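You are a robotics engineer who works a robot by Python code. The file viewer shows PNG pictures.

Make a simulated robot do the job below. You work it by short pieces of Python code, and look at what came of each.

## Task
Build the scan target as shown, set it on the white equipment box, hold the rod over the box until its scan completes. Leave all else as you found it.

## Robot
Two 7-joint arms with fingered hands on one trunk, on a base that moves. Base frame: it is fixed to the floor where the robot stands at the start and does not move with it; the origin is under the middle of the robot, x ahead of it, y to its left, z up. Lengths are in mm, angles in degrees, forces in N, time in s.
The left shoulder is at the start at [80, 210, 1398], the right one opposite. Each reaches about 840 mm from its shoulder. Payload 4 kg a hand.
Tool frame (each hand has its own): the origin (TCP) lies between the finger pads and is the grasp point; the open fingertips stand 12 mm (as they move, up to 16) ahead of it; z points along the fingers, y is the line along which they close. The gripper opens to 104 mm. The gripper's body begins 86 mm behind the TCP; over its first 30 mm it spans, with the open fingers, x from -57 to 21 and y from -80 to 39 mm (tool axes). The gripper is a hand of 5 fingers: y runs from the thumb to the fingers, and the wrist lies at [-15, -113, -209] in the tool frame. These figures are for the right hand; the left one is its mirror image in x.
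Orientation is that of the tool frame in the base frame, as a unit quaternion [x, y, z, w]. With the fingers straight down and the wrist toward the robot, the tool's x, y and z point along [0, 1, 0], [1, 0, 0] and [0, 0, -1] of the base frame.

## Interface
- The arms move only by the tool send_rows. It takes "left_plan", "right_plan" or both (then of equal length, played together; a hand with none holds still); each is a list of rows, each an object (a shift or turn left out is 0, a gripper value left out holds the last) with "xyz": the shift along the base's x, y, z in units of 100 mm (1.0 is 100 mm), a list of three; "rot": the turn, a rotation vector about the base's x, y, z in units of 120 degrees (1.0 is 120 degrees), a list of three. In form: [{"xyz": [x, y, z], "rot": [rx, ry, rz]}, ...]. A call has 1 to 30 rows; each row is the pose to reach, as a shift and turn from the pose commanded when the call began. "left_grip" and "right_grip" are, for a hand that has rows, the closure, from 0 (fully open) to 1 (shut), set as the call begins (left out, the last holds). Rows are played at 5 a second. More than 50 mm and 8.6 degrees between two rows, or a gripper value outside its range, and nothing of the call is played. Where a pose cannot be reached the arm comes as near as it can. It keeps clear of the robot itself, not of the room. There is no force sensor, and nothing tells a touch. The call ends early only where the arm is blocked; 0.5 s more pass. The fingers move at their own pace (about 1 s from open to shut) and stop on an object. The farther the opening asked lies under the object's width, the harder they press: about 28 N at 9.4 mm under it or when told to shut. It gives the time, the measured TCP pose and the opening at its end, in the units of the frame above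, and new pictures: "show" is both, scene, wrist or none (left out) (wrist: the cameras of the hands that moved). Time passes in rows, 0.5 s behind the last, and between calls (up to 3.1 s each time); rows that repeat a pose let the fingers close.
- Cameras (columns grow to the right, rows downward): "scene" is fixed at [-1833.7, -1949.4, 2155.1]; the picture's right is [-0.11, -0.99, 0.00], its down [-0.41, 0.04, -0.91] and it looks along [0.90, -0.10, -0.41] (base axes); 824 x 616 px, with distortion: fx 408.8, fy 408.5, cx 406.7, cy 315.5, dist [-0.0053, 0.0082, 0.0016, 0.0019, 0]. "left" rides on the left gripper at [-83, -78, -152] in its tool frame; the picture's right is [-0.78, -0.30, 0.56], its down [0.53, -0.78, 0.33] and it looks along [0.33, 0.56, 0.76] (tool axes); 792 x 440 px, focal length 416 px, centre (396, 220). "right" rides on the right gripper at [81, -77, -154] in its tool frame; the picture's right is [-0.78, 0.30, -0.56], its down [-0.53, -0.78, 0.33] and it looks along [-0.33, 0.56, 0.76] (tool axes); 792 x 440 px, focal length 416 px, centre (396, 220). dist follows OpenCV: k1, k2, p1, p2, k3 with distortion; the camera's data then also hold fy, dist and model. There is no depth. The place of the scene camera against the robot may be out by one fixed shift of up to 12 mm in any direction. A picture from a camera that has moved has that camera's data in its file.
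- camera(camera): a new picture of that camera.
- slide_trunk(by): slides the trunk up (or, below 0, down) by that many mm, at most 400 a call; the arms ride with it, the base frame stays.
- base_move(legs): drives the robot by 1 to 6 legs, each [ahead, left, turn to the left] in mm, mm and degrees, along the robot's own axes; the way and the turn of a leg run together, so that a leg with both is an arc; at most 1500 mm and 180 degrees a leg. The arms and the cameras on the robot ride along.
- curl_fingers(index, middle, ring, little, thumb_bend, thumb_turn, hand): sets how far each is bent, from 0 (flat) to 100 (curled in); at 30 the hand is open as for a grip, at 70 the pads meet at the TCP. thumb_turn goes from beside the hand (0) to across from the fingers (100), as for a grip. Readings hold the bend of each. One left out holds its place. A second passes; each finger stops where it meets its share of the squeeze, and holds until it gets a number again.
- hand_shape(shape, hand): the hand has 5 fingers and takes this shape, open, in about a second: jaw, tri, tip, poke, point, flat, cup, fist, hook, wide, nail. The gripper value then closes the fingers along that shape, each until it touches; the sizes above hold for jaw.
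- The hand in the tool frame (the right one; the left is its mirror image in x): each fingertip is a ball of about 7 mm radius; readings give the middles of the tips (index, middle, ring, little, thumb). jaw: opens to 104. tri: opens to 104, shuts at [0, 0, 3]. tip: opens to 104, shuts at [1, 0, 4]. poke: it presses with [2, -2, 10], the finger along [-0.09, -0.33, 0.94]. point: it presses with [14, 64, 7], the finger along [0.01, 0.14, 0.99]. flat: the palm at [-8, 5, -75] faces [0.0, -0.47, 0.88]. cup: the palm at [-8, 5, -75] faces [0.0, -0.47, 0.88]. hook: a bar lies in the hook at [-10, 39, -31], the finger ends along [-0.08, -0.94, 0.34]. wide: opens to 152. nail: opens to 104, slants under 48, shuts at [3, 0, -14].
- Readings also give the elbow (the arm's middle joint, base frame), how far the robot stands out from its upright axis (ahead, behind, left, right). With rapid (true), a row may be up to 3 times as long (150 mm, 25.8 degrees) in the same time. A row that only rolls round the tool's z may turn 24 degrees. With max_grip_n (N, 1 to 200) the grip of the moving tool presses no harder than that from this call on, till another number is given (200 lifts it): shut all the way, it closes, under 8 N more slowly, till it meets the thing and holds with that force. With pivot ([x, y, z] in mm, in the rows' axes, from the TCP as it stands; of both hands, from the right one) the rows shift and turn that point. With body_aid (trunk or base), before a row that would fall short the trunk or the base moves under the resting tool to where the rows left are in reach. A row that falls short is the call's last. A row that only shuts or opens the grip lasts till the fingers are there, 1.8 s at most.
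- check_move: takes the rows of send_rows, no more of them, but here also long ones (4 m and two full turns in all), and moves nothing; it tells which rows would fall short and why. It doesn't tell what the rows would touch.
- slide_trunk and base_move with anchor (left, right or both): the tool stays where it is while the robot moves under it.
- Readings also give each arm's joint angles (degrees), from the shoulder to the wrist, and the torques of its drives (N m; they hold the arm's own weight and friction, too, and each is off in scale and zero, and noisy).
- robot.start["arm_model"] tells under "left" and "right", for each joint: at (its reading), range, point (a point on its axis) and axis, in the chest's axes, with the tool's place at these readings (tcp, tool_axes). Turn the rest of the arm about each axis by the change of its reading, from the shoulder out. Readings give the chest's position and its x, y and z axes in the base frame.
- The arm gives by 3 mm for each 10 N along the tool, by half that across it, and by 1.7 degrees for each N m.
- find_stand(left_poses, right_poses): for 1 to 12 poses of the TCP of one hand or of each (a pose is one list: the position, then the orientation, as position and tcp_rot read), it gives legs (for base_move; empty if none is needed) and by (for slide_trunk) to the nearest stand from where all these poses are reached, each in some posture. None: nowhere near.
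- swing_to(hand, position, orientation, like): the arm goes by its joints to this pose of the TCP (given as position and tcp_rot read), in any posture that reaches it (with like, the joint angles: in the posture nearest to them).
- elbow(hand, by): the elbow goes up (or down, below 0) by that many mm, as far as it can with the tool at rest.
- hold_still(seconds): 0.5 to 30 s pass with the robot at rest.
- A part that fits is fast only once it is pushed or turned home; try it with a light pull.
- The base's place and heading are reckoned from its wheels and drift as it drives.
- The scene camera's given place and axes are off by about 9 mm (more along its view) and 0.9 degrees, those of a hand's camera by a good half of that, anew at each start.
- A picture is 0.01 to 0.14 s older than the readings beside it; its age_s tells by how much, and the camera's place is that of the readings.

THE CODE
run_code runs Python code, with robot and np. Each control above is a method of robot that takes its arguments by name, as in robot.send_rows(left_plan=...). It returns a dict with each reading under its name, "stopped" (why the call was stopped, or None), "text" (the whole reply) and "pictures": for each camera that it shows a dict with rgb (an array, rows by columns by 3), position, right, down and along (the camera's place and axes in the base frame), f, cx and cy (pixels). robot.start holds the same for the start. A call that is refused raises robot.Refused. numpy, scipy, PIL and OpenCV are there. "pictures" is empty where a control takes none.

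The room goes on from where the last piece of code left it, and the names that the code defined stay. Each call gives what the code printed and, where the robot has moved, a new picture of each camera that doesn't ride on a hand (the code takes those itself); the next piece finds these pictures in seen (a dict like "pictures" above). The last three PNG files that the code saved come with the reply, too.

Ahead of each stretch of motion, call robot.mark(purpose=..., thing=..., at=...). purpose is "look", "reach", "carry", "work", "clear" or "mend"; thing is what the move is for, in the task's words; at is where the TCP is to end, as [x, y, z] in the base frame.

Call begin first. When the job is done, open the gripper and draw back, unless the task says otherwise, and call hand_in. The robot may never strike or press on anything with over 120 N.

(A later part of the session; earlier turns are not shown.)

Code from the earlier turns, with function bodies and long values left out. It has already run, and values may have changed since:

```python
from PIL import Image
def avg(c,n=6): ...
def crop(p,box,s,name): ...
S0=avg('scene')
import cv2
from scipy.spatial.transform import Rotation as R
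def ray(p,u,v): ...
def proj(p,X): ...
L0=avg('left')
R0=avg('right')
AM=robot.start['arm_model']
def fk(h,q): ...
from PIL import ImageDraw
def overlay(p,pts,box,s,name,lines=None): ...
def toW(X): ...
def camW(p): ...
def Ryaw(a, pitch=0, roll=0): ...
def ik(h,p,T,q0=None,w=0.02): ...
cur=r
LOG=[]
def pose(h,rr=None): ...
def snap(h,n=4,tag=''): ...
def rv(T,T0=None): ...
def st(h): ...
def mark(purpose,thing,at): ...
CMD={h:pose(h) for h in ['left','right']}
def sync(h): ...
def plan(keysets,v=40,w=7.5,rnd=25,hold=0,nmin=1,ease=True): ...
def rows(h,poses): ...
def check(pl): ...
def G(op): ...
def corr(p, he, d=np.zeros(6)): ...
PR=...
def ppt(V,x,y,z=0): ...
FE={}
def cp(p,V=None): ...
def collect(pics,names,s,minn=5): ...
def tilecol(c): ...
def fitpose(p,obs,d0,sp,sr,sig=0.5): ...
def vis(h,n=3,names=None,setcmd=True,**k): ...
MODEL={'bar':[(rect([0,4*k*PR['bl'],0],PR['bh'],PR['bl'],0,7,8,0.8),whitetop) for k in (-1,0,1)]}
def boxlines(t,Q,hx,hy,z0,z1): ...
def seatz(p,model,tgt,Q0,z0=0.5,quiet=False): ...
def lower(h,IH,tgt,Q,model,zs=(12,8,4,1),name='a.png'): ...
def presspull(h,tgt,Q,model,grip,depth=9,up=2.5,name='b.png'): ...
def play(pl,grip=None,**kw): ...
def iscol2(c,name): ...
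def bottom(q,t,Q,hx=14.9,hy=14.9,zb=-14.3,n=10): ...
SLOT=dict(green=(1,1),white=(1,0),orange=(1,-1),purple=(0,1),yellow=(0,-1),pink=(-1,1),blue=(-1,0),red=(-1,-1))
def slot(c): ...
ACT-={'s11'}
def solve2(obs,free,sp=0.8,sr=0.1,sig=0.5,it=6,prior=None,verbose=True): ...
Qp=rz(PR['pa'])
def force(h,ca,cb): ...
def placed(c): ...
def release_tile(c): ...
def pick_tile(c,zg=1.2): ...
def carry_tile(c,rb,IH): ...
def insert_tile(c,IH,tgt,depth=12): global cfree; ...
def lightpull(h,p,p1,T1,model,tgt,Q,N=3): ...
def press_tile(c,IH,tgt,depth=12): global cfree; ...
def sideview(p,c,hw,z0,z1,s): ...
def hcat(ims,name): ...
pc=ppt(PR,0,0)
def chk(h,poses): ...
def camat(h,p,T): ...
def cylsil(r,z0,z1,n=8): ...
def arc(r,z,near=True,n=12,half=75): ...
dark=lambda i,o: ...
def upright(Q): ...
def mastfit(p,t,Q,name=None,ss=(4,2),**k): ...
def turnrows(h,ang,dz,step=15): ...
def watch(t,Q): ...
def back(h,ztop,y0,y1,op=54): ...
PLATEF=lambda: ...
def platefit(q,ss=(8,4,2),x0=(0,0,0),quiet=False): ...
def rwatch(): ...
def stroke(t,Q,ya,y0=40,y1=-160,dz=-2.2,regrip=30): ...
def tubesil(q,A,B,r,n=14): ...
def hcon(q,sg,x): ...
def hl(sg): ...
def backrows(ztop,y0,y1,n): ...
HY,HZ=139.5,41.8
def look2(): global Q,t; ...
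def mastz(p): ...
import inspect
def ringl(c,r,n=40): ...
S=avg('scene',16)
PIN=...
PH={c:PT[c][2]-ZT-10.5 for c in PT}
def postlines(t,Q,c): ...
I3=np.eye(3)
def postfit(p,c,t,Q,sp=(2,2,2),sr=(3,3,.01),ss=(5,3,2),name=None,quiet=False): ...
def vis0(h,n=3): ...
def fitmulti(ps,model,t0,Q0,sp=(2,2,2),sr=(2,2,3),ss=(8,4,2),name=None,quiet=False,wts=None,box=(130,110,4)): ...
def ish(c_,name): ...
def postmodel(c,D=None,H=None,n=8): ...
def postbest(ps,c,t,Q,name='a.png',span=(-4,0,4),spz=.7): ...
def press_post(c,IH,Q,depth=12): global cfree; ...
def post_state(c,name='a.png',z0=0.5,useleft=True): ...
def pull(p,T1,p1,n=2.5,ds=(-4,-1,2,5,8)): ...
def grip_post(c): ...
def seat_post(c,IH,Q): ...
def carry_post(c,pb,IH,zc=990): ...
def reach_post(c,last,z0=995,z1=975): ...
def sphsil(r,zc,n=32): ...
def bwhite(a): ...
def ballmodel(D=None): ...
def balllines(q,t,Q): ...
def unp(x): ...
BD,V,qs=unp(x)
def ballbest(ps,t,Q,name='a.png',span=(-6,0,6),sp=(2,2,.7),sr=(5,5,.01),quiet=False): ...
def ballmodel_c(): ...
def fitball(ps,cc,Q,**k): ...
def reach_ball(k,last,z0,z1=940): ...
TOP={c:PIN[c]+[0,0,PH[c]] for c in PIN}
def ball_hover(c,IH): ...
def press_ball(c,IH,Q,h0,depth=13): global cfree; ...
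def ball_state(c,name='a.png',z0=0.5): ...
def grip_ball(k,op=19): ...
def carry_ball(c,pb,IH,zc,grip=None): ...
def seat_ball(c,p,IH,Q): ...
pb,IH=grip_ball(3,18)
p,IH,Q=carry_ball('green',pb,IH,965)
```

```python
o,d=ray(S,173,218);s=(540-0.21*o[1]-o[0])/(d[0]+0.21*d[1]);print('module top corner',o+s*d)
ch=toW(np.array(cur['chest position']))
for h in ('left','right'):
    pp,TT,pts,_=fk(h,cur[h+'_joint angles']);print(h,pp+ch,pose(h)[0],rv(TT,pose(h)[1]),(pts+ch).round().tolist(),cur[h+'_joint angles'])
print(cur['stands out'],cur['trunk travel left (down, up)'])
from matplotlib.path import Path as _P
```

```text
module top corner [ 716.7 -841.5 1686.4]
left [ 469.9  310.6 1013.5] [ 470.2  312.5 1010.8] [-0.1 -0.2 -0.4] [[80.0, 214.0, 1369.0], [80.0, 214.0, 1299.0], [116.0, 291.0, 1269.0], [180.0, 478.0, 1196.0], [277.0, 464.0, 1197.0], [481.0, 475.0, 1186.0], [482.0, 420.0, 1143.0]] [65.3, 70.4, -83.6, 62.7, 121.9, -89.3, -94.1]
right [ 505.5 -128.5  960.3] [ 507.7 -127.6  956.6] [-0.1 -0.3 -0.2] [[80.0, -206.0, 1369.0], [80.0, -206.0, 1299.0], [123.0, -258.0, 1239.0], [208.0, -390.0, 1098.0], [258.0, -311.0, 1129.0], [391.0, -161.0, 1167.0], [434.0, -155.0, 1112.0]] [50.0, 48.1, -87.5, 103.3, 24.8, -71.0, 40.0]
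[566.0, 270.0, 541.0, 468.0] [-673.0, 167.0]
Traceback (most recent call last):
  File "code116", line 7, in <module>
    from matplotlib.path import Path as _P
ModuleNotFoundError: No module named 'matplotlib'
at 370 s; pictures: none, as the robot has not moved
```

```python
mask=np.ones((440,792),np.uint8)
cv2.fillPoly(mask,[np.array([(792,250),(560,115),(510,118),(440,160),(370,240),(365,300),(352,330),(360,365),(470,375),(520,355),(545,440),(792,440)])],0)
MASK={'right':mask,'left':mask[:,::-1]}
def camq(h,q):
    pp,TT,pts,_=fk(h,q);return camat(h,pp+ch,TT),pp+ch,TT,pts+ch
RB=np.array([85.,-3485.]);
def tgts(az0,az1):
    P=[]
    for az in np.arange(az0,az1+1,6):
        for r,z in [(3500,500),(3500,1100),(3500,1700)]: P.append([r*np.cos(np.radians(az)),r*np.sin(np.radians(az)),z])
    return np.array(P)
def seen_(h,cam,P):
    d=P-cam['position'];z=d@cam['along'];uv=proj(cam,P);ok=(z>100)&(uv[:,0]>3)&(uv[:,0]<788)&(uv[:,1]>3)&(uv[:,1]<436)
    u=np.clip(uv[:,0],0,791).astype(int);v=np.clip(uv[:,1],0,439).astype(int);ok&=MASK[h][v,u]>0
    c0=np.array([-40,0.])-cam['position'][:2];dd=d[:,:2]/np.linalg.norm(d[:,:2],axis=1)[:,None];s=dd@c0
    ok&=~((s>0)&(np.abs(dd[:,0]*c0[1]-dd[:,1]*c0[0])<290));return ok
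rng=np.random.default_rng(0);res={}
for h,(a0,a1) in dict(right=(175,268),left=(135,195)).items():
    P=tgts(a0,a1);q0=np.array(cur[h+'_joint angles']);rg=np.array(AM[h]['range']);out=[]
    def sc(q):
        if (q<rg[:,0]+8).any() or (q>rg[:,1]-8).any(): return -9,0
        cam,pp,TT,pts=camq(h,q)
        if pp[2]<1050 or abs(pp[1])<380 or pts[3,2]<1000: return -9,0
        f=seen_(h,cam,P).mean();return f-np.linalg.norm((q-q0)*[1.3,1.3,1,1,.7,.7,.6])/500,f
    cand=[]
    for _ in range(9000):
        q=rng.uniform(rg[:,0],rg[:,1]);cand.append((sc(q)[0],q))
    cand.sort(key=lambda r:-r[0])
    for s,q in cand[:6]:
        for it in range(700):
            q1=q+rng.normal(0,8 if it<400 else 3,7);s1=sc(q1)[0]
            if s1>s: s,q=s1,q1
        cam,pp,TT,pts=camq(h,q);out.append((s,q));print(h,round(s,2),round(sc(q)[1],2),q.round().tolist(),'tcp',pp.round(),'along',cam['along'].round(2),'down',cam['down'].round(2))
    res[h]=sorted(out,key=lambda r:-r[0])
```

```text
right 0.5 0.73 [77.0, 32.0, -30.0, 84.0, -73.0, -102.0, -38.0] tcp [  87. -637. 1139.] along [-0.8 -0.6  0.2] down [-0.2  0.6  0.8]
right 0.55 0.77 [74.0, 64.0, -5.0, 107.0, -61.0, -100.0, 49.0] tcp [  41. -661. 1393.] along [-0.8 -0.5 -0.4] down [ 0.3  0.2 -0.9]
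right 0.41 0.73 [65.0, 36.0, 11.0, 99.0, 85.0, 88.0, 85.0] tcp [ -58. -569. 1277.] along [-0.9 -0.5  0.2] down [0.1 0.1 1. ]
right 0.56 0.77 [57.0, 48.0, -16.0, 115.0, -75.0, -105.0, 60.0] tcp [ 169. -602. 1321.] along [-0.8 -0.6 -0.3] down [ 0.3  0.2 -0.9]
right 0.27 0.73 [40.0, -34.0, 109.0, 136.0, 20.0, -48.0, 73.0] tcp [-234. -469. 1271.] along [-0.8 -0.5 -0.2] down [ 0.3 -0.1 -0.9]
right 0.5 0.75 [61.0, 54.0, -23.0, 32.0, -65.0, -106.0, -23.0] tcp [ 161. -697. 1085.] along [-0.8 -0.5  0.2] down [-0.1  0.5  0.9]
left 0.64 0.97 [78.0, 86.0, -11.0, 33.0, -73.0, -103.0, -41.0] tcp [ -12.  746. 1366.] along [-1.   0.2  0.2] down [-0.  -0.7  0.8]
left 0.65 0.97 [90.0, 102.0, -14.0, 42.0, -63.0, -103.0, -66.0] tcp [-107.  677. 1531.] along [-1.   0.2  0.1] down [-0.1 -0.7  0.8]
left 0.53 0.97 [42.0, 99.0, 124.0, 55.0, 155.0, -80.0, 5.0] tcp [  59.  675. 1208.] along [-0.9  0.2  0.2] down [ 0.  -0.7  0.8]
left 0.59 0.97 [46.0, 29.0, 31.0, 118.0, 71.0, 83.0, -67.0] tcp [ -70.  534. 1288.] along [-1.   0.  -0.3] down [ 0.2  0.6 -0.8]
left 0.52 0.94 [89.0, -11.0, 51.0, 134.0, 135.0, 47.0, -63.0] tcp [-286.  387. 1224.] along [-1.   0.1 -0.3] down [ 0.2  0.6 -0.7]
left 0.61 0.94 [90.0, 56.0, -8.0, 105.0, -73.0, -101.0, -75.0] tcp [-117.  556. 1353.] along [-0.9  0.3  0.2] down [-0.1 -0.8  0.6]
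at 370 s; pictures: none, as the robot has not moved
```

```python
def iks(h,p,T,chz,n=14,seed=0):
    rg=np.array(AM[h]['range']);r=np.random.default_rng(seed);out=[]
    for k in range(n):
        q,e,m=ik(h,np.array(p)-[0,0,chz],T,r.uniform(rg[:,0],rg[:,1]) if k else cur[h+'_joint angles'])
        if e<1.5: out.append((m,q,fk(h,q)[2]+[0,0,chz]))
    return sorted(out,key=lambda a:-a[0])
for pitch in (15,30,45,60):
    for yaw in (90,70):
        T=Ryaw(yaw,pitch)
        for nm,p_,cz in [('bench',(466,-150,902),1297),('bench low',(466,-150,902),1200),('top',(420,-140,1765),1465),('top far',(480,-140,1765),1465)]:
            o=iks('right',p_,T,cz,8)
            print(pitch,yaw,nm,*([('margin %.0f'%a[0],a[1].round().astype(int).tolist(),'elbow',a[2][3].round().astype(int).tolist(),'wrist',a[2][5].round().astype(int).tolist()) for a in o[:1]] or ['none']))
```

```text
15 90 bench ('margin 45', [54, 54, -88, 69, -71, 70, 92], 'elbow', [202, -417, 1121], 'wrist', [481, -314, 1075])
15 90 bench low ('margin 46', [56, 68, -90, 79, -61, 69, 102], 'elbow', [214, -452, 1088], 'wrist', [481, -314, 1075])
15 90 top none
15 90 top far none
15 70 bench ('margin 42', [65, 35, -76, 82, 81, -69, -69], 'elbow', [131, -369, 1048], 'wrist', [424, -309, 1075])
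15 70 bench low ('margin 42', [65, 49, -78, 93, 90, -68, -54], 'elbow', [155, -421, 1002], 'wrist', [424, -309, 1075])
15 70 top none
15 70 top far none
30 90 bench ('margin 40', [54, 52, -90, 57, -53, 75, 75], 'elbow', [200, -413, 1114], 'wrist', [481, -353, 1026])
30 90 bench low ('margin 42', [59, 62, -90, 72, -48, 73, 88], 'elbow', [198, -447, 1062], 'wrist', [481, -353, 1026])
30 90 top ('margin 0', [26, 124, -16, 29, 115, -115, -32], 'elbow', [306, -329, 1618], 'wrist', [435, -343, 1889])
30 90 top far none
30 70 bench ('margin 41', [66, 26, -66, 75, 91, -74, -87], 'elbow', [110, -332, 1025], 'wrist', [411, -346, 1026])
30 70 bench low ('margin 39', [68, 35, -68, 89, 95, -74, -70], 'elbow', [121, -371, 951], 'wrist', [411, -346, 1026])
30 70 top ('margin 4', [36, 120, -18, 49, 113, -102, -15], 'elbow', [288, -374, 1601], 'wrist', [365, -336, 1889])
30 70 top far ('margin 1', [28, 123, -19, 33, 103, -104, -26], 'elbow', [304, -338, 1614], 'wrist', [425, -336, 1889])
45 90 bench ('margin 30', [49, 52, -94, 41, -32, 85, 60], 'elbow', [217, -400, 1112], 'wrist', [481, -378, 970])
45 90 bench low ('margin 35', [58, 59, -93, 61, -32, 80, 75], 'elbow', [196, -438, 1046], 'wrist', [481, -378, 970])
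45 90 top ('margin 13', [32, 111, -15, 46, 126, -100, -26], 'elbow', [317, -365, 1556], 'wrist', [435, -368, 1833])
45 90 top far ('margin 6', [25, 118, -17, 24, 120, -105, -40], 'elbow', [321, -331, 1590], 'wrist', [495, -368, 1833])
45 70 bench ('margin 37', [70, 31, -77, 64, -62, 73, 75], 'elbow', [109, -357, 1038], 'wrist', [402, -370, 970])
45 70 bench low ('margin 35', [68, 26, -60, 81, 104, -80, -84], 'elbow', [107, -331, 927], 'wrist', [402, -370, 970])
45 70 top ('margin 16', [39, 108, -13, 65, 113, -89, -11], 'elbow', [300, -396, 1540], 'wrist', [356, -360, 1833])
45 70 top far ('margin 14', [33, 110, -15, 52, 109, -90, -21], 'elbow', [316, -370, 1549], 'wrist', [416, -360, 1833])
60 90 bench ('margin 10', [34, 49, -94, 16, -13, 105, 50], 'elbow', [252, -353, 1100], 'wrist', [481, -388, 908])
60 90 bench low ('margin 25', [53, 55, -96, 49, -17, 90, 64], 'elbow', [208, -420, 1031], 'wrist', [481, -388, 908])
60 90 top ('margin 25', [29, 98, -6, 60, 122, -90, -22], 'elbow', [339, -355, 1488], 'wrist', [435, -378, 1771])
60 90 top far ('margin 21', [25, 103, -8, 42, 121, -93, -34], 'elbow', [343, -339, 1515], 'wrist', [495, -378, 1771])
60 70 bench ('margin 35', [64, 36, -89, 48, -31, 80, 56], 'elbow', [136, -377, 1055], 'wrist', [399, -379, 908])
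60 70 bench low ('margin 33', [74, 31, -76, 71, -50, 77, 79], 'elbow', [100, -359, 941], 'wrist', [399, -379, 908])
60 70 top ('margin 29', [36, 95, -7, 78, 109, -78, -9], 'elbow', [317, -390, 1474], 'wrist', [353, -369, 1771])
60 70 top far ('margin 27', [31, 97, -9, 66, 107, -79, -19], 'elbow', [331, -369, 1482], 'wrist', [413, -369, 1771])
at 370 s; pictures: none, as the robot has not moved
```

```python
l=vis('left',setcmd=False,quiet=True,n=6);p=vis('right',setcmd=False,quiet=True)
crop(l,(0,0,792,440),1.8,'a.png')
best=None
for i in range(len(LOG)-1,140,-1):
    if LOG[i]['h']=='left' and LOG[i-1]['h']=='right' and 'vt' in LOG[i-1]:
        r_=LOG[i-1];u,v=proj(cp(LOG[i]),r_['vt']-r_['vT'][:,2]*60);print(i,int(u),int(v),r_['cur']['right_opening'],r_['vt'].round())
```

```text
206 330 15 22.4 [ 508. -127.  958.]
204 333 19 22.4 [ 509. -126.  953.]
202 320 8 20.4 [ 512. -130.  971.]
198 396 -25 23.1 [ 418. -125.  940.]
196 397 -22 24.4 [ 419. -125.  937.]
194 386 -36 22.3 [ 419. -126.  956.]
190 326 88 22.8 [513.  71. 960.]
188 328 90 23.3 [513.  71. 958.]
186 303 69 22.5 [514.  69. 985.]
182 432 49 23.0 [422.  74. 928.]
180 434 53 22.3 [423.  73. 924.]
178 419 41 21.4 [425.  70. 939.]
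174 423 3 7.8 [ 417. -127.  894.]
172 426 8 8.1 [ 417. -126.  888.]
170 415 -9 6.9 [ 416. -124.  913.]
166 375 132 6.3 [514.  66. 895.]
164 380 138 6.9 [514.  67. 887.]
162 365 121 6.9 [512.  68. 912.]
158 458 71 10.5 [421.  67. 895.]
156 462 78 9.7 [421.  68. 887.]
154 450 59 8.8 [421.  71. 909.]
150 366 51 7.3 [ 508. -127.  897.]
148 371 56 8.8 [ 508. -127.  888.]
146 354 45 8.6 [ 510. -130.  911.]
at 370 s; pictures: a.png
```

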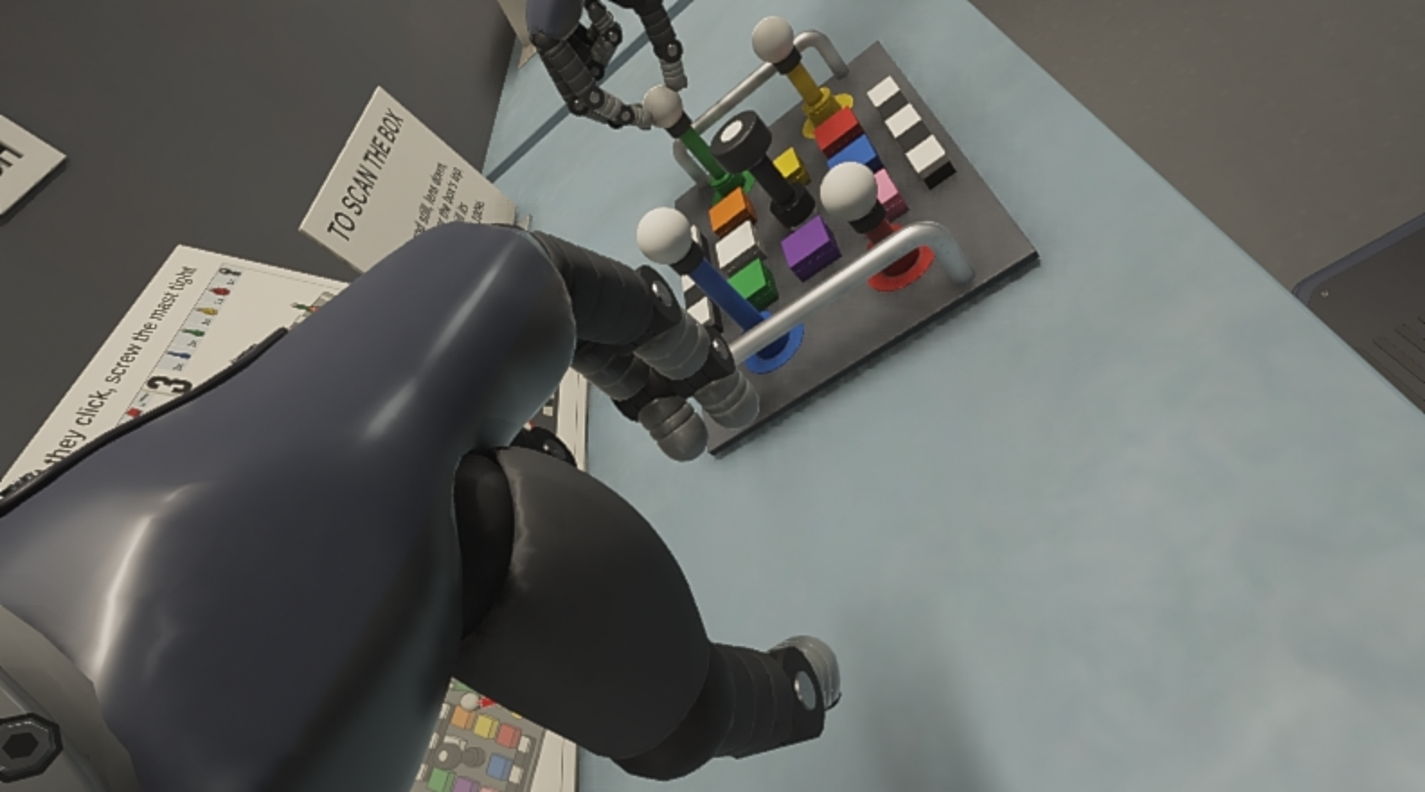

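```python
def handplane(i,x0=8):
    r_=LOG[i-1];q=cp(LOG[i]);ys=np.arange(-100,100,0.25);zs=np.arange(-150,30,0.25)
    Y,Z=np.meshgrid(ys,zs);P=np.stack([np.full_like(Y,x0),Y,Z],-1).reshape(-1,3)@r_['vT'].T+r_['vt']
    uv=proj(q,P).reshape(*Y.shape,2).astype(np.float32)
    im=cv2.remap(q['rgb'],uv[...,0],uv[...,1],cv2.INTER_CUBIC);im=np.clip(255*(im/255.)**0.6,0,255).astype(np.uint8)
    im=Image.fromarray(im);d=ImageDraw.Draw(im)
    for y in range(-100,101,20): d.line([(y+100)*4,0,(y+100)*4,720],fill=(255,255,0));d.text(((y+100)*4+2,2),str(y),fill=(255,0,0))
    for z in range(-140,31,20): d.line([0,(z+150)*4,800,(z+150)*4],fill=(255,255,0));d.text((2,(z+150)*4+2),str(z),fill=(255,0,0))
    return im
W_=Image.new('RGB',(1600,720));W_.paste(handplane(190),(0,0));W_.paste(handplane(162),(800,0));W_.save('a.png')
```

```text
at 370 s; pictures: a.png
```

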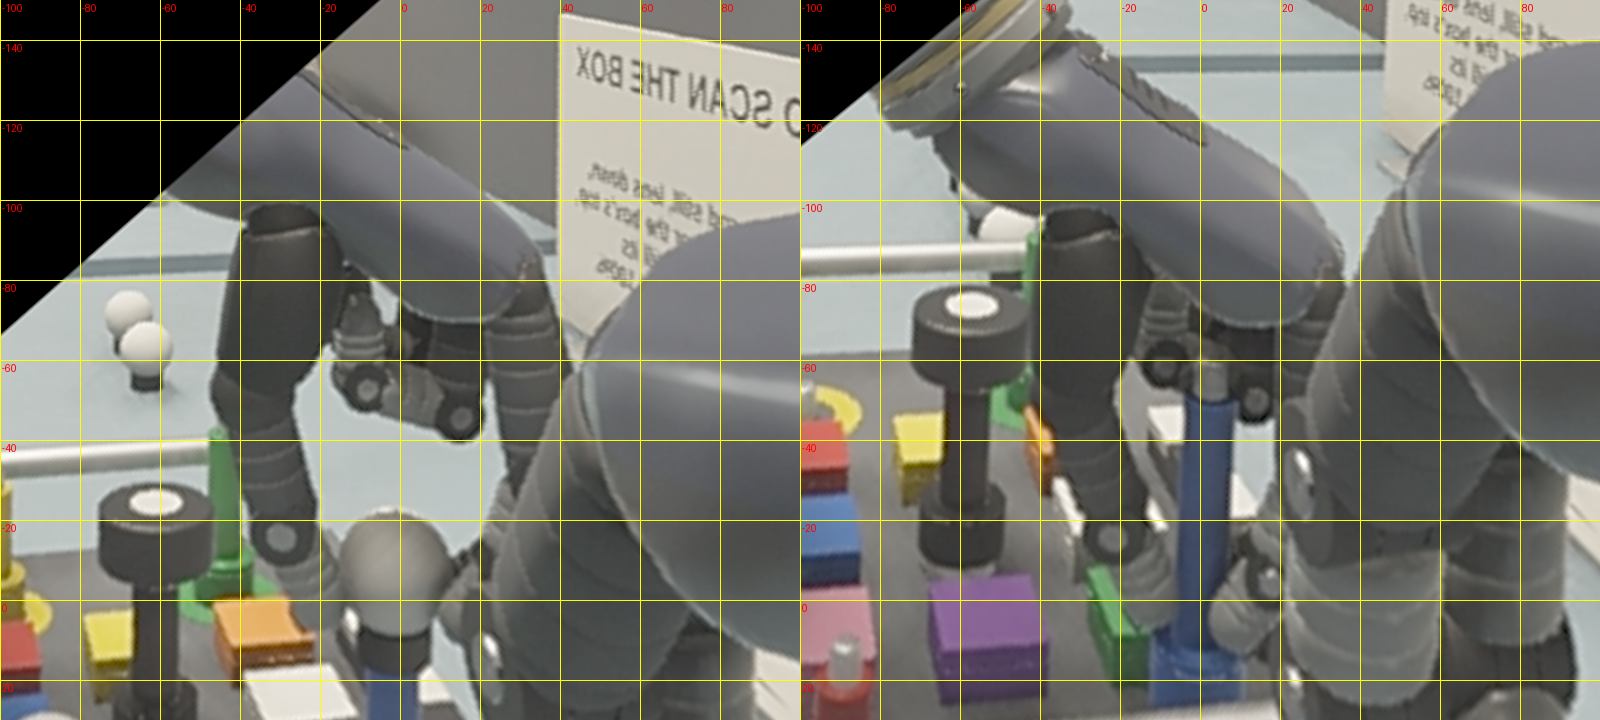

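```python
TH={'right':Ryaw(90+PR['pa'],30),'left':Ryaw(-90+PR['pa'],30)}
TUBE={'right':ppt(PR,0,-HY,HZ),'left':ppt(PR,0,HY,HZ)}
GP={h:TUBE[h]-TH[h]@np.array([0,-0.3,-2.0]) for h in TH}
PRE={h:GP[h]-TH[h][:,2]*40 for h in TH};print(GP,PRE)
p0,T0=CMD['right']
mark('clear','white ball',p0+[0,0,35])
play({'right':[(p0+[0,0,-1],T0)]},{'right':G(42)},max_grip_n=200)
mark('reach','scan target',PRE['right'])
pl=plan({'right':[(np.r_[p0[:2],995],T0),(np.array([480,-215,990.]),Ryaw(62,20)),(PRE['right'],TH['right'])],'left':[(PRE['left']-TH['left'][:,2]*40,TH['left']),(PRE['left'],TH['left'])]},v=40,w=8,rnd=22)
print(len(pl['left']));check(pl)
play(pl,{'left':G(42),'right':G(42)},max_grip_n=200)
st('left');st('right')
l=vis('left');p=vis('right')
def tubel(h): return [np.array([TUBE[h]+Qp@[x,0,0] for x in (-60,60)])]
overlay(cp(l),[TUBE['left']],(0,0,792,440),1.8,'a.png',tubel('left'));overlay(cp(p),[TUBE['right']],(0,0,792,440),1.8,'b.png',tubel('right'))
```

```text
{'right': array([ 463.3, -167.9,  900.3]), 'left': array([469.5, 108.5, 900.3])} {'right': array([ 462.9, -187.9,  935. ]), 'left': array([470. , 128.5, 935. ])}
13
every row is in reach
left fingertips at the last pose, as now bent (base frame): [[281.0, -3914.0, 949.0], [283.0, -3931.0, 949.0], [351.0, -3933.0, 980.0], [357.0, -3944.0, 985.0], [342.0, -3909.0, 915.0]]
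right fingertips at the last pose, as now bent (base frame): [[25.0, -3962.0, 945.0], [30.0, -3979.0, 946.0], [-28.0, -4007.0, 983.0], [-29.0, -4019.0, 988.0], [-19.0, -3980.0, 919.0]]
left tcp [470.1 130.4 936.2] rot [-23.9 -23.2 -88.6] open 40.7 q [53.5, 51.5, -84.4, 64.3, 121.7, -75.0, -96.4] t 373.7
right tcp [ 461.7 -186.8  935.6] rot [ 23.1 -23.9  86.2] open 42.3 q [62.2, 49.7, -80.7, 63.6, 117.9, -82.6, -98.3] t 373.7
loc left n 216 med 0.19 d [0.82, -0.6, -0.08, 0.11, -0.05, -0.15] sd [0.31, 0.23, 0.34] tcp [469.7 128.4 935.2] rot [-23.82, -23.28, -88.88] cmd- [ 0.3  0.1 -0.2]
loc right n 206 med 0.16 d [-1.6, 0.78, 0.47, -0.13, -0.08, -0.17] sd [0.31, 0.23, 0.35] tcp [ 459.9 -187.2  936.4] rot [22.95, -23.97, 86.05] cmd- [ 3.  -0.7 -1.4]
at 374 s; pictures: scene, a.png, b.png
```

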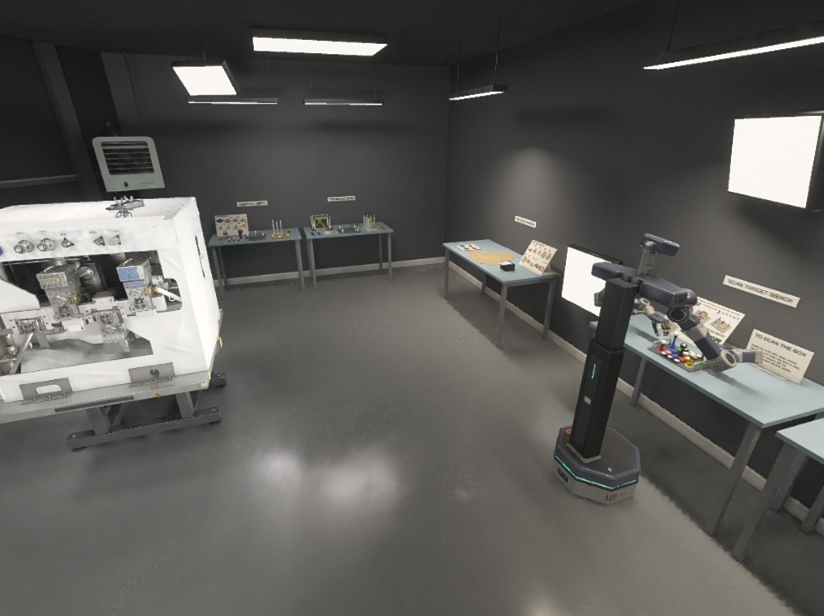

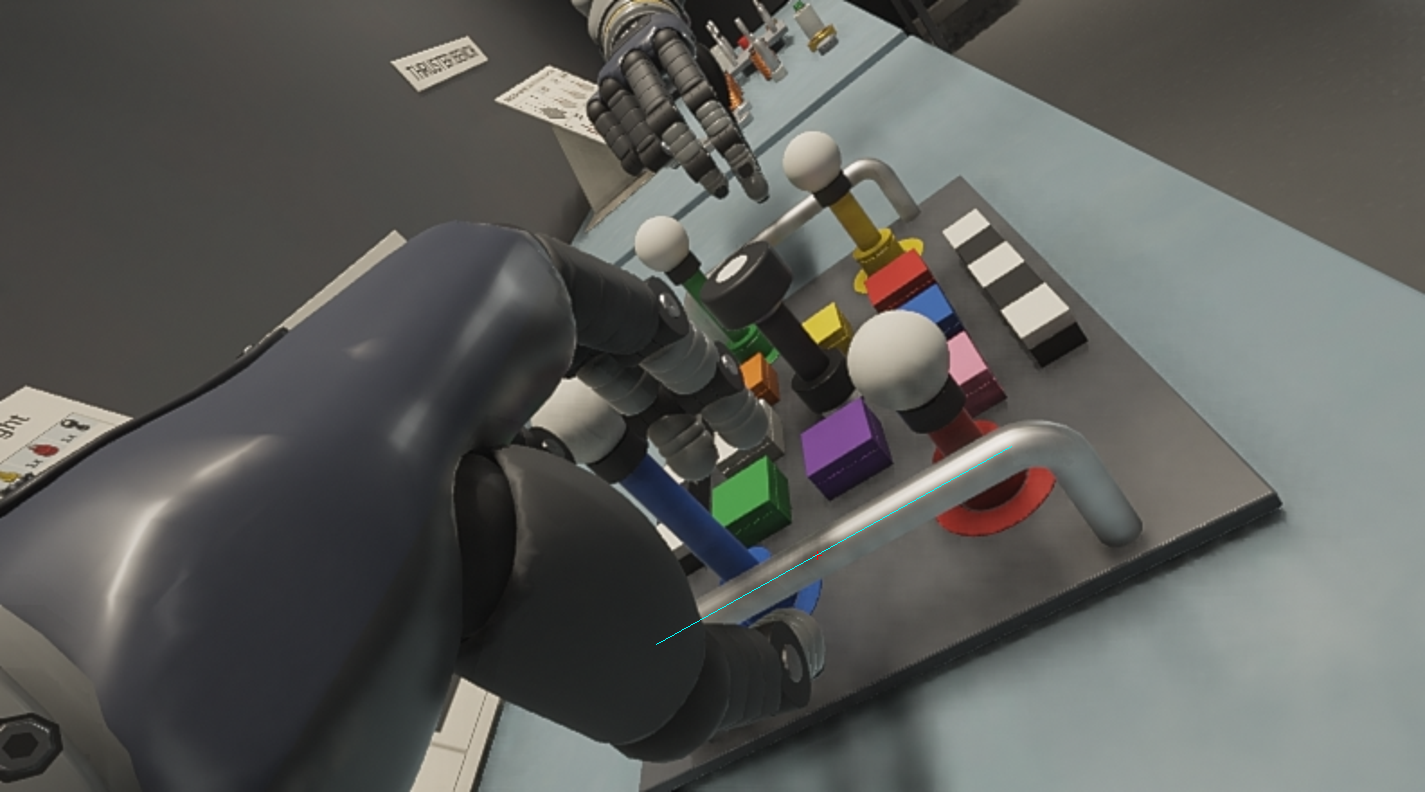

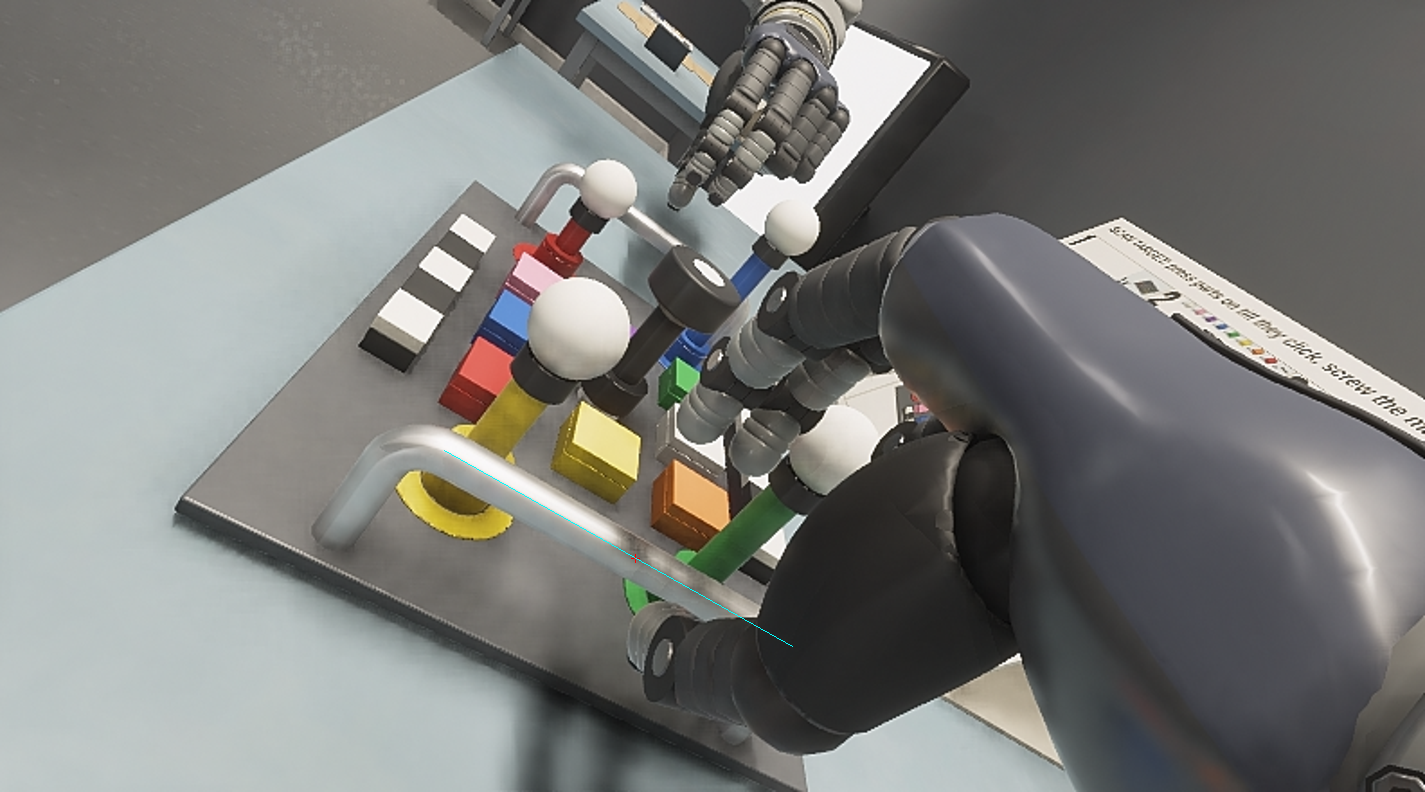

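```python
for c in PIN:
    t,Q,s=fitmulti([p,l],postmodel(c)[:4],PIN[c],I3,sp=(.4,.4,3),sr=(.5,.5,.01),ss=(4,2),quiet=True)
    cc,Q,s=fitball([p,l],TOP[c]+[0,0,BD['hc']],I3,sp=(1,1,3),sr=(1,1,.01),ss=(4,2),quiet=True)
    print(c,'post',(t-PIN[c]).round(1),'ball',(cc-TOP[c]-[0,0,BD['hc']]).round(1))
print('mast',mastz(p),mastz(l))
for c in SLOT: print(c,round(seatz(p,MODEL[c],slot(c),Qp,0,quiet=True),1),round(seatz(l,MODEL[c],slot(c),Qp,0,quiet=True),1),end='; ')
cfreeH=cur
mark('reach','scan target',GP['right'])
play(plan({h:[(GP[h],TH[h])] for h in TH},v=16),{'left':G(34),'right':G(34)})
l=vis('left');p=vis('right')
for h,q in (('left',l),('right',p)): print(h,'tube in hand',q['vT'].T@(TUBE[h]-q['vt']))
```

```text
blue post [-0.3 -0.1 -0.8] ball [-0.1 -0.3 -0.6]
green post [-0.2  0.3 -1.3] ball [-0.3 -0.1 -0.4]
red post [-0.1 -0.5 -1.6] ball [-0.2 -0.3 -0.5]
yellow post [-0.1  0.2 -1.6] ball [-0.  -0.2 -0.6]
mast 81.48 81.5
green -0.1 0.1; white -0.1 -0.1; orange 0.0 0.0; purple 0.0 0.0; yellow -0.1 0.1; pink -0.1 -0.1; blue -0.1 0.1; red -0.1 -0.2; loc left n 186 med 0.22 d [-0.3, -0.07, 1.06, 0.05, -0.15, -0.16] sd [0.25, 0.22, 0.3] tcp [468.6 108.  900.2] rot [-23.8, -23.22, -88.93] cmd- [0.9 0.5 0.1]
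loc right n 174 med 0.21 d [-1.91, 0.41, 1.2, -0.13, -0.18, -0.2] sd [0.26, 0.25, 0.31] tcp [ 463.8 -167.   901.6] rot [23.05, -23.79, 86.55] cmd- [-0.4 -0.9 -1.2]
left tube in hand [ 0.9 -0.7 -2.4]
right tube in hand [ 0.4 -1.7 -1.4]
at 375 s; pictures: scene
```

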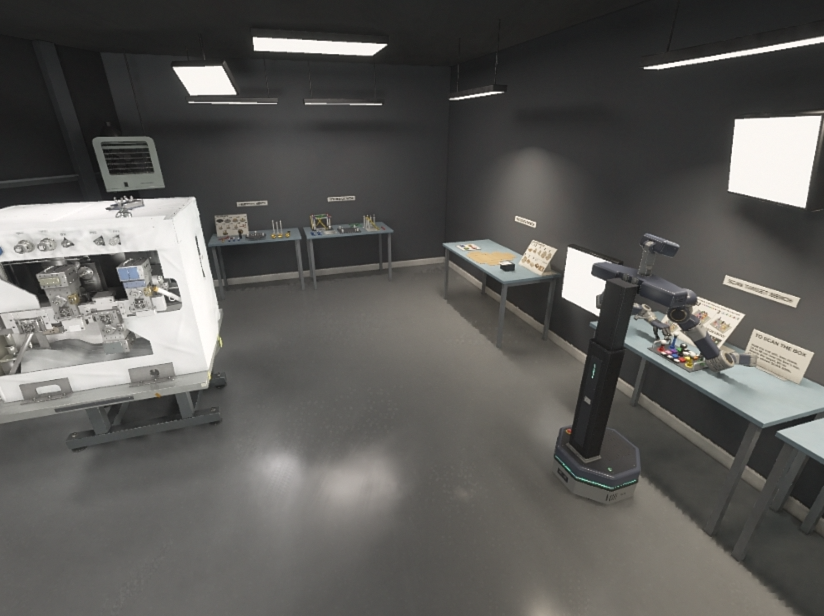

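```python
play({h:[(GP[h],TH[h])]*2 for h in TH},{'left':1.0,'right':1.0},max_grip_n=200)
c0=cur;print(cur['left_opening'],cur['right_opening'],cur['left_fingertips'],cur['right_fingertips'])
l0=vis('left',setcmd=False);p0_=vis('right',setcmd=False)
assert cur['left_opening']>4 and cur['right_opening']>4
mark('carry','scan target',GP['right']+[0,0,30])
play({h:[(GP[h]+[0,0,z],TH[h]) for z in (3,9,17,25,30)] for h in TH})
print(force('left',c0,cur),force('right',c0,cur),cur['left_opening'],cur['right_opening'],cur['left_fingertips'],cur['right_fingertips']);st('left');st('right')
l=snap('left');p=snap('right')
crop(l,(0,0,792,440),1.6,'a.png');crop(p,(0,0,792,440),1.6,'b.png')
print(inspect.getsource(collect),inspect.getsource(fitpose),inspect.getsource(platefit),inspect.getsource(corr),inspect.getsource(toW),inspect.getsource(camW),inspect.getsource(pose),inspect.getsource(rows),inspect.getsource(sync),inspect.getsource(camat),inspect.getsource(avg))
```

```text
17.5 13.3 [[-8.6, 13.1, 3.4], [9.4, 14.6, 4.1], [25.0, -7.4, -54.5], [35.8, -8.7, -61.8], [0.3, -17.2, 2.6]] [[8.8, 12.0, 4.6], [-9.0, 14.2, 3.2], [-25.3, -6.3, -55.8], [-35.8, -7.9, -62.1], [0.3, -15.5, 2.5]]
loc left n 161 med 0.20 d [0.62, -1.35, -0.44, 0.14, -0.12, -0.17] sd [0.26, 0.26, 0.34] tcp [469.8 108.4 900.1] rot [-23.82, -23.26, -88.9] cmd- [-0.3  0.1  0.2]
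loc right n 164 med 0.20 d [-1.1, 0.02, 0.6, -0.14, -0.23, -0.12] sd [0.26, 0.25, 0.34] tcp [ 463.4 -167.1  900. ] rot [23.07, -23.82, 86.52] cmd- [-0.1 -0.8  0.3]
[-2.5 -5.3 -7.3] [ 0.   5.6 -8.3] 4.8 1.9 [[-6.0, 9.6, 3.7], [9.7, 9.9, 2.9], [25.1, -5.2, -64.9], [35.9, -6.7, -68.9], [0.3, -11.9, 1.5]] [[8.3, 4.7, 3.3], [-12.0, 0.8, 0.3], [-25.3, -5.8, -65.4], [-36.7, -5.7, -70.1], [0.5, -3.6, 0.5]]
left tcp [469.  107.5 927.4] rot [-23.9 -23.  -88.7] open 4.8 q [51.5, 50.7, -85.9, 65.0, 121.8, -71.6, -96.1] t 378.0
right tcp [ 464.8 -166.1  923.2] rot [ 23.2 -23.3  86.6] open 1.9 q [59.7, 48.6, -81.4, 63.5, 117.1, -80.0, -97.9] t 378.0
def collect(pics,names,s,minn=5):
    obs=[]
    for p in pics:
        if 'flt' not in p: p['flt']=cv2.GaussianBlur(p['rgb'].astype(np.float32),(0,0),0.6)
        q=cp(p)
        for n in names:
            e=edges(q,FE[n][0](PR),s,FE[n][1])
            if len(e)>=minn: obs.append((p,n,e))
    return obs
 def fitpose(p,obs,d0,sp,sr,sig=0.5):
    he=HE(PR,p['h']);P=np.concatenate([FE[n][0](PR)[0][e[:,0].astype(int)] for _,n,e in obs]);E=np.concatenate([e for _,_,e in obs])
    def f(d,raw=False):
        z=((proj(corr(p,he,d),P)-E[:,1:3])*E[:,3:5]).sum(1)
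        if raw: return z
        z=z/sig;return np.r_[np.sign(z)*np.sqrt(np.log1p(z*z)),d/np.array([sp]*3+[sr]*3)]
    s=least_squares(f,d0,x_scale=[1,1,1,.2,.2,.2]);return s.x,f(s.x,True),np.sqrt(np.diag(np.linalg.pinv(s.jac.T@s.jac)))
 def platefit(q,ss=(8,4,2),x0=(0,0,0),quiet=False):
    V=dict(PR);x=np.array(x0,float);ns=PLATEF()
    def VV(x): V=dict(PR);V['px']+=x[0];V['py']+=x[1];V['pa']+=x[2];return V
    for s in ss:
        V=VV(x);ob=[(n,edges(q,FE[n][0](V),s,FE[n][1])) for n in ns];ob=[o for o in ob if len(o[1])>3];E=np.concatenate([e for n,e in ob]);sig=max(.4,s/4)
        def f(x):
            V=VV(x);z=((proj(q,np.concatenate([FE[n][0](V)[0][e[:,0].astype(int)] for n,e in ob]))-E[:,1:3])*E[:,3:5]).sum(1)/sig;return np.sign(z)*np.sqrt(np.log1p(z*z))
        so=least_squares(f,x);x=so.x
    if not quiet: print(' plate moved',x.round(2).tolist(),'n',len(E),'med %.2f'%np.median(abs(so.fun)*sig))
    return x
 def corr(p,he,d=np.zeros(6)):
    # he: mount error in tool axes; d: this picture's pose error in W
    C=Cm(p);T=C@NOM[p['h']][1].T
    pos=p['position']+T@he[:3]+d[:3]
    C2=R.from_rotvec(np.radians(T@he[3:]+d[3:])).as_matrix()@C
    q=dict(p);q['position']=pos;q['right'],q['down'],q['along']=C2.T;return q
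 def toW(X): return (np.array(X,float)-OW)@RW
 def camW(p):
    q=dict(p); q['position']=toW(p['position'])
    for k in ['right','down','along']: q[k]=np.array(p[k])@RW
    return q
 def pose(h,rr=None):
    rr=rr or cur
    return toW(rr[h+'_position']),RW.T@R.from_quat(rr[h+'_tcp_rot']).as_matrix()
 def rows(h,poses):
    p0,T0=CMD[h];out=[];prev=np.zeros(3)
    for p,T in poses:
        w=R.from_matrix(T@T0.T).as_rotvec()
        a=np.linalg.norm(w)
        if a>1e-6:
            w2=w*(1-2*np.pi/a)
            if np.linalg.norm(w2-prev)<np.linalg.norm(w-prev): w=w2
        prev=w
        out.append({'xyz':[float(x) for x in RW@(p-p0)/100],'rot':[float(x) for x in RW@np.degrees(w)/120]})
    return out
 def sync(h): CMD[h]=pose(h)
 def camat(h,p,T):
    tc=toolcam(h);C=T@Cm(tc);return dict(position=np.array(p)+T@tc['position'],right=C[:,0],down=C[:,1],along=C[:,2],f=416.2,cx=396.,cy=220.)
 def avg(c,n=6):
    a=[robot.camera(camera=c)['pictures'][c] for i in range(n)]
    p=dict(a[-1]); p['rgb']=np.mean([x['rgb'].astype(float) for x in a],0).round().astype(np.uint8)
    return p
at 378 s; pictures: scene, a.png, b.png
```

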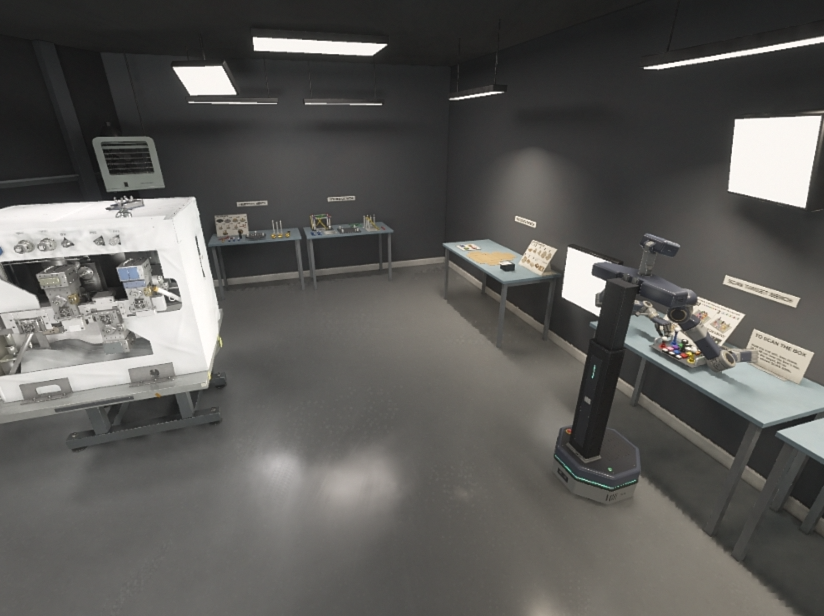

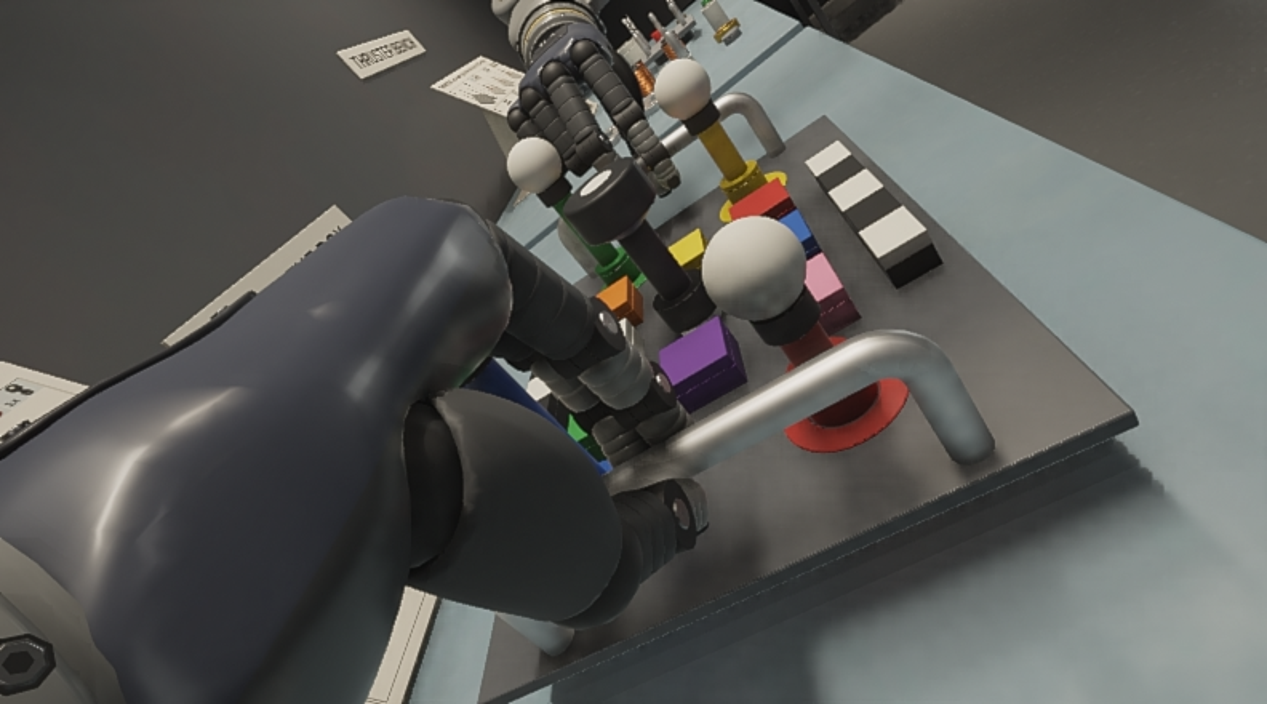

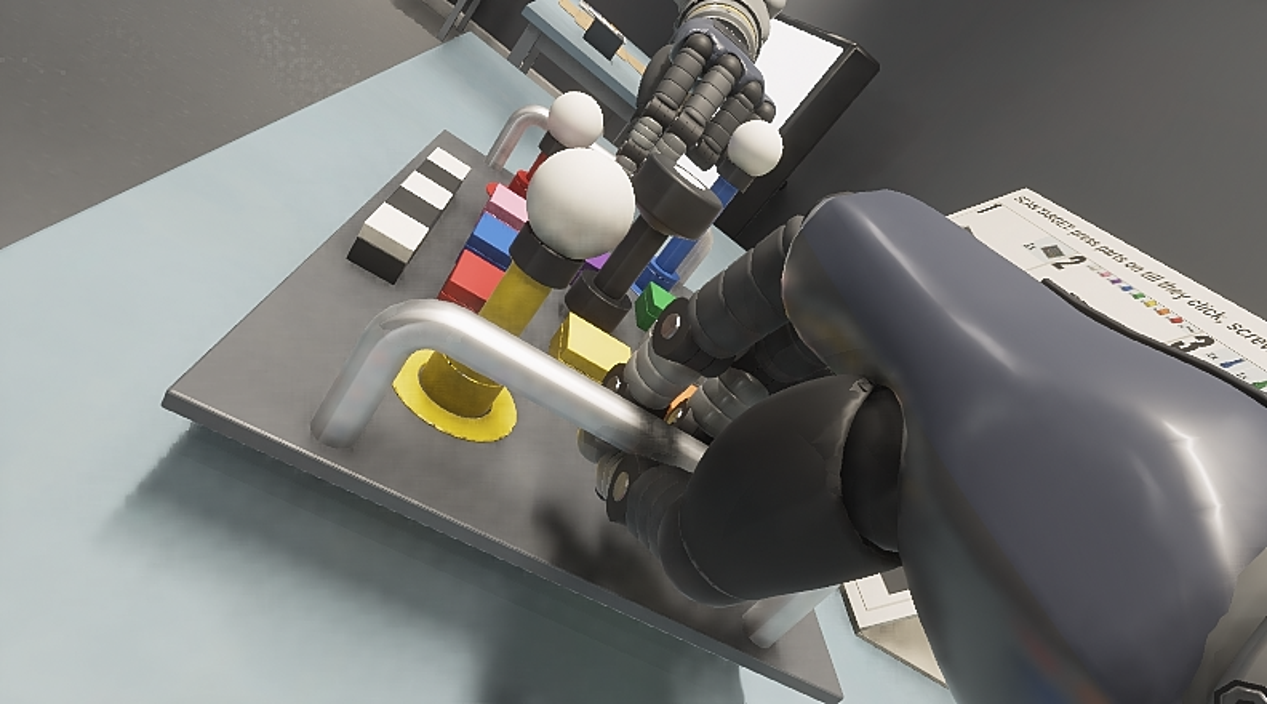

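```python
print([k for k in FE])
def loc(con): return (con[0]-pc)@Qp,con[1]@Qp,con[2]@Qp
def shift(con,d):
    def f(q,t,Q):
        P,T_,N=con(q,t+Q@d,Q);return P+d,T_,N
    return f
PM=[(loc(FE[n][0](PR)),FE[n][1]) for n in ACT]
for c in PIN:
    d=(PIN[c]-pc)@Qp
    PM+=[(shift(con,d+[0,0,PH[c]+BD['hc']-0.5]),fn) for con,fn in ballmodel_c()]
def platepose(ps,t,Q,ss=(12,6,3,2),name=None,quiet=False,sp=(8,8,8),sr=(5,5,5)):
    t,Q,s=fitmulti(ps,PM,t,Q,sp=sp,sr=sr,ss=ss,quiet=True)
    if not quiet: print('plate score %.0f'%s,'t',t.round(1),'rot',rv(Q,I3).round(2))
    if name:
        ims=[overlay(cp(p_),[],(0,0,792,440),1.2,name,[np.array([[x,y,0] for x,y in [(-105,-150),(105,-150),(105,150),(-105,150),(-105,-150)]])@Q.T+t]+[np.array([[-60,y,HZ],[60,y,HZ]])@Q.T+t for y in (HY,-HY)]) for p_ in ps]
        W_=Image.new('RGB',(950*len(ps),528))
        for k,im in enumerate(ims): W_.paste(im,(950*k,0))
        W_.save(name)
    return t,Q,s
l=vis0('left');p=vis0('right')
for q,h in ((l,'left'),(p,'right')):
    rs=[platepose([q],pc+[0,0,dz],R.from_euler('x',a,degrees=True).as_matrix()@Qp,quiet=True) for dz in (26,31,36) for a in (0,-2)]
    t,Q,s=max(rs,key=lambda r:r[2]);t,Q,s=platepose([q],t,Q,ss=(3,2))
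    print(h,'tube in hand',q['vT'].T@(t+Q@[0,HY if h=='left' else -HY,HZ]-q['vt']))
t,Q,s=platepose([l,p],t,Q,ss=(4,3,2),name='a.png')
```

```text
['ro_blue', 'ri_blue', 'ro_green', 'ri_green', 'ro_red', 'ri_red', 'ro_yellow', 'ri_yellow', 'out', 't_red', 't_orange', 't_yellow', 't_green', 't_blue', 't_purple', 't_pink', 't_white', 'b1_-1', 'b1_0', 'b1_1', 'b2_-1', 'b2_0', 'b2_1', 's-1-1', 's-10', 's-11', 's0-1', 's01', 's1-1', 's10', 's11', 'rail-1', 'rail1', 'mast', 'pb1_-1', 'pb1_0', 'pb1_1', 'pb2_-1', 'pb2_0', 'pb2_1', 'p_green', 'p_purple', 'p_pink', 'p_white', 'p_blue', 'p_orange', 'p_yellow', 'p_red']
plate score 265 t [467.7 -32.8 890.5] rot [-1.9 -3.  -1.1]
left tube in hand [-1.  -0.6 -3. ]
plate score 206 t [468.8 -33.6 890.1] rot [-1.8 -3.  -1. ]
right tube in hand [ -0.1   2.1 -14.1]
plate score 353 t [468.  -33.9 890.1] rot [-1.9 -3.  -1. ]
at 378 s; pictures: a.png
```

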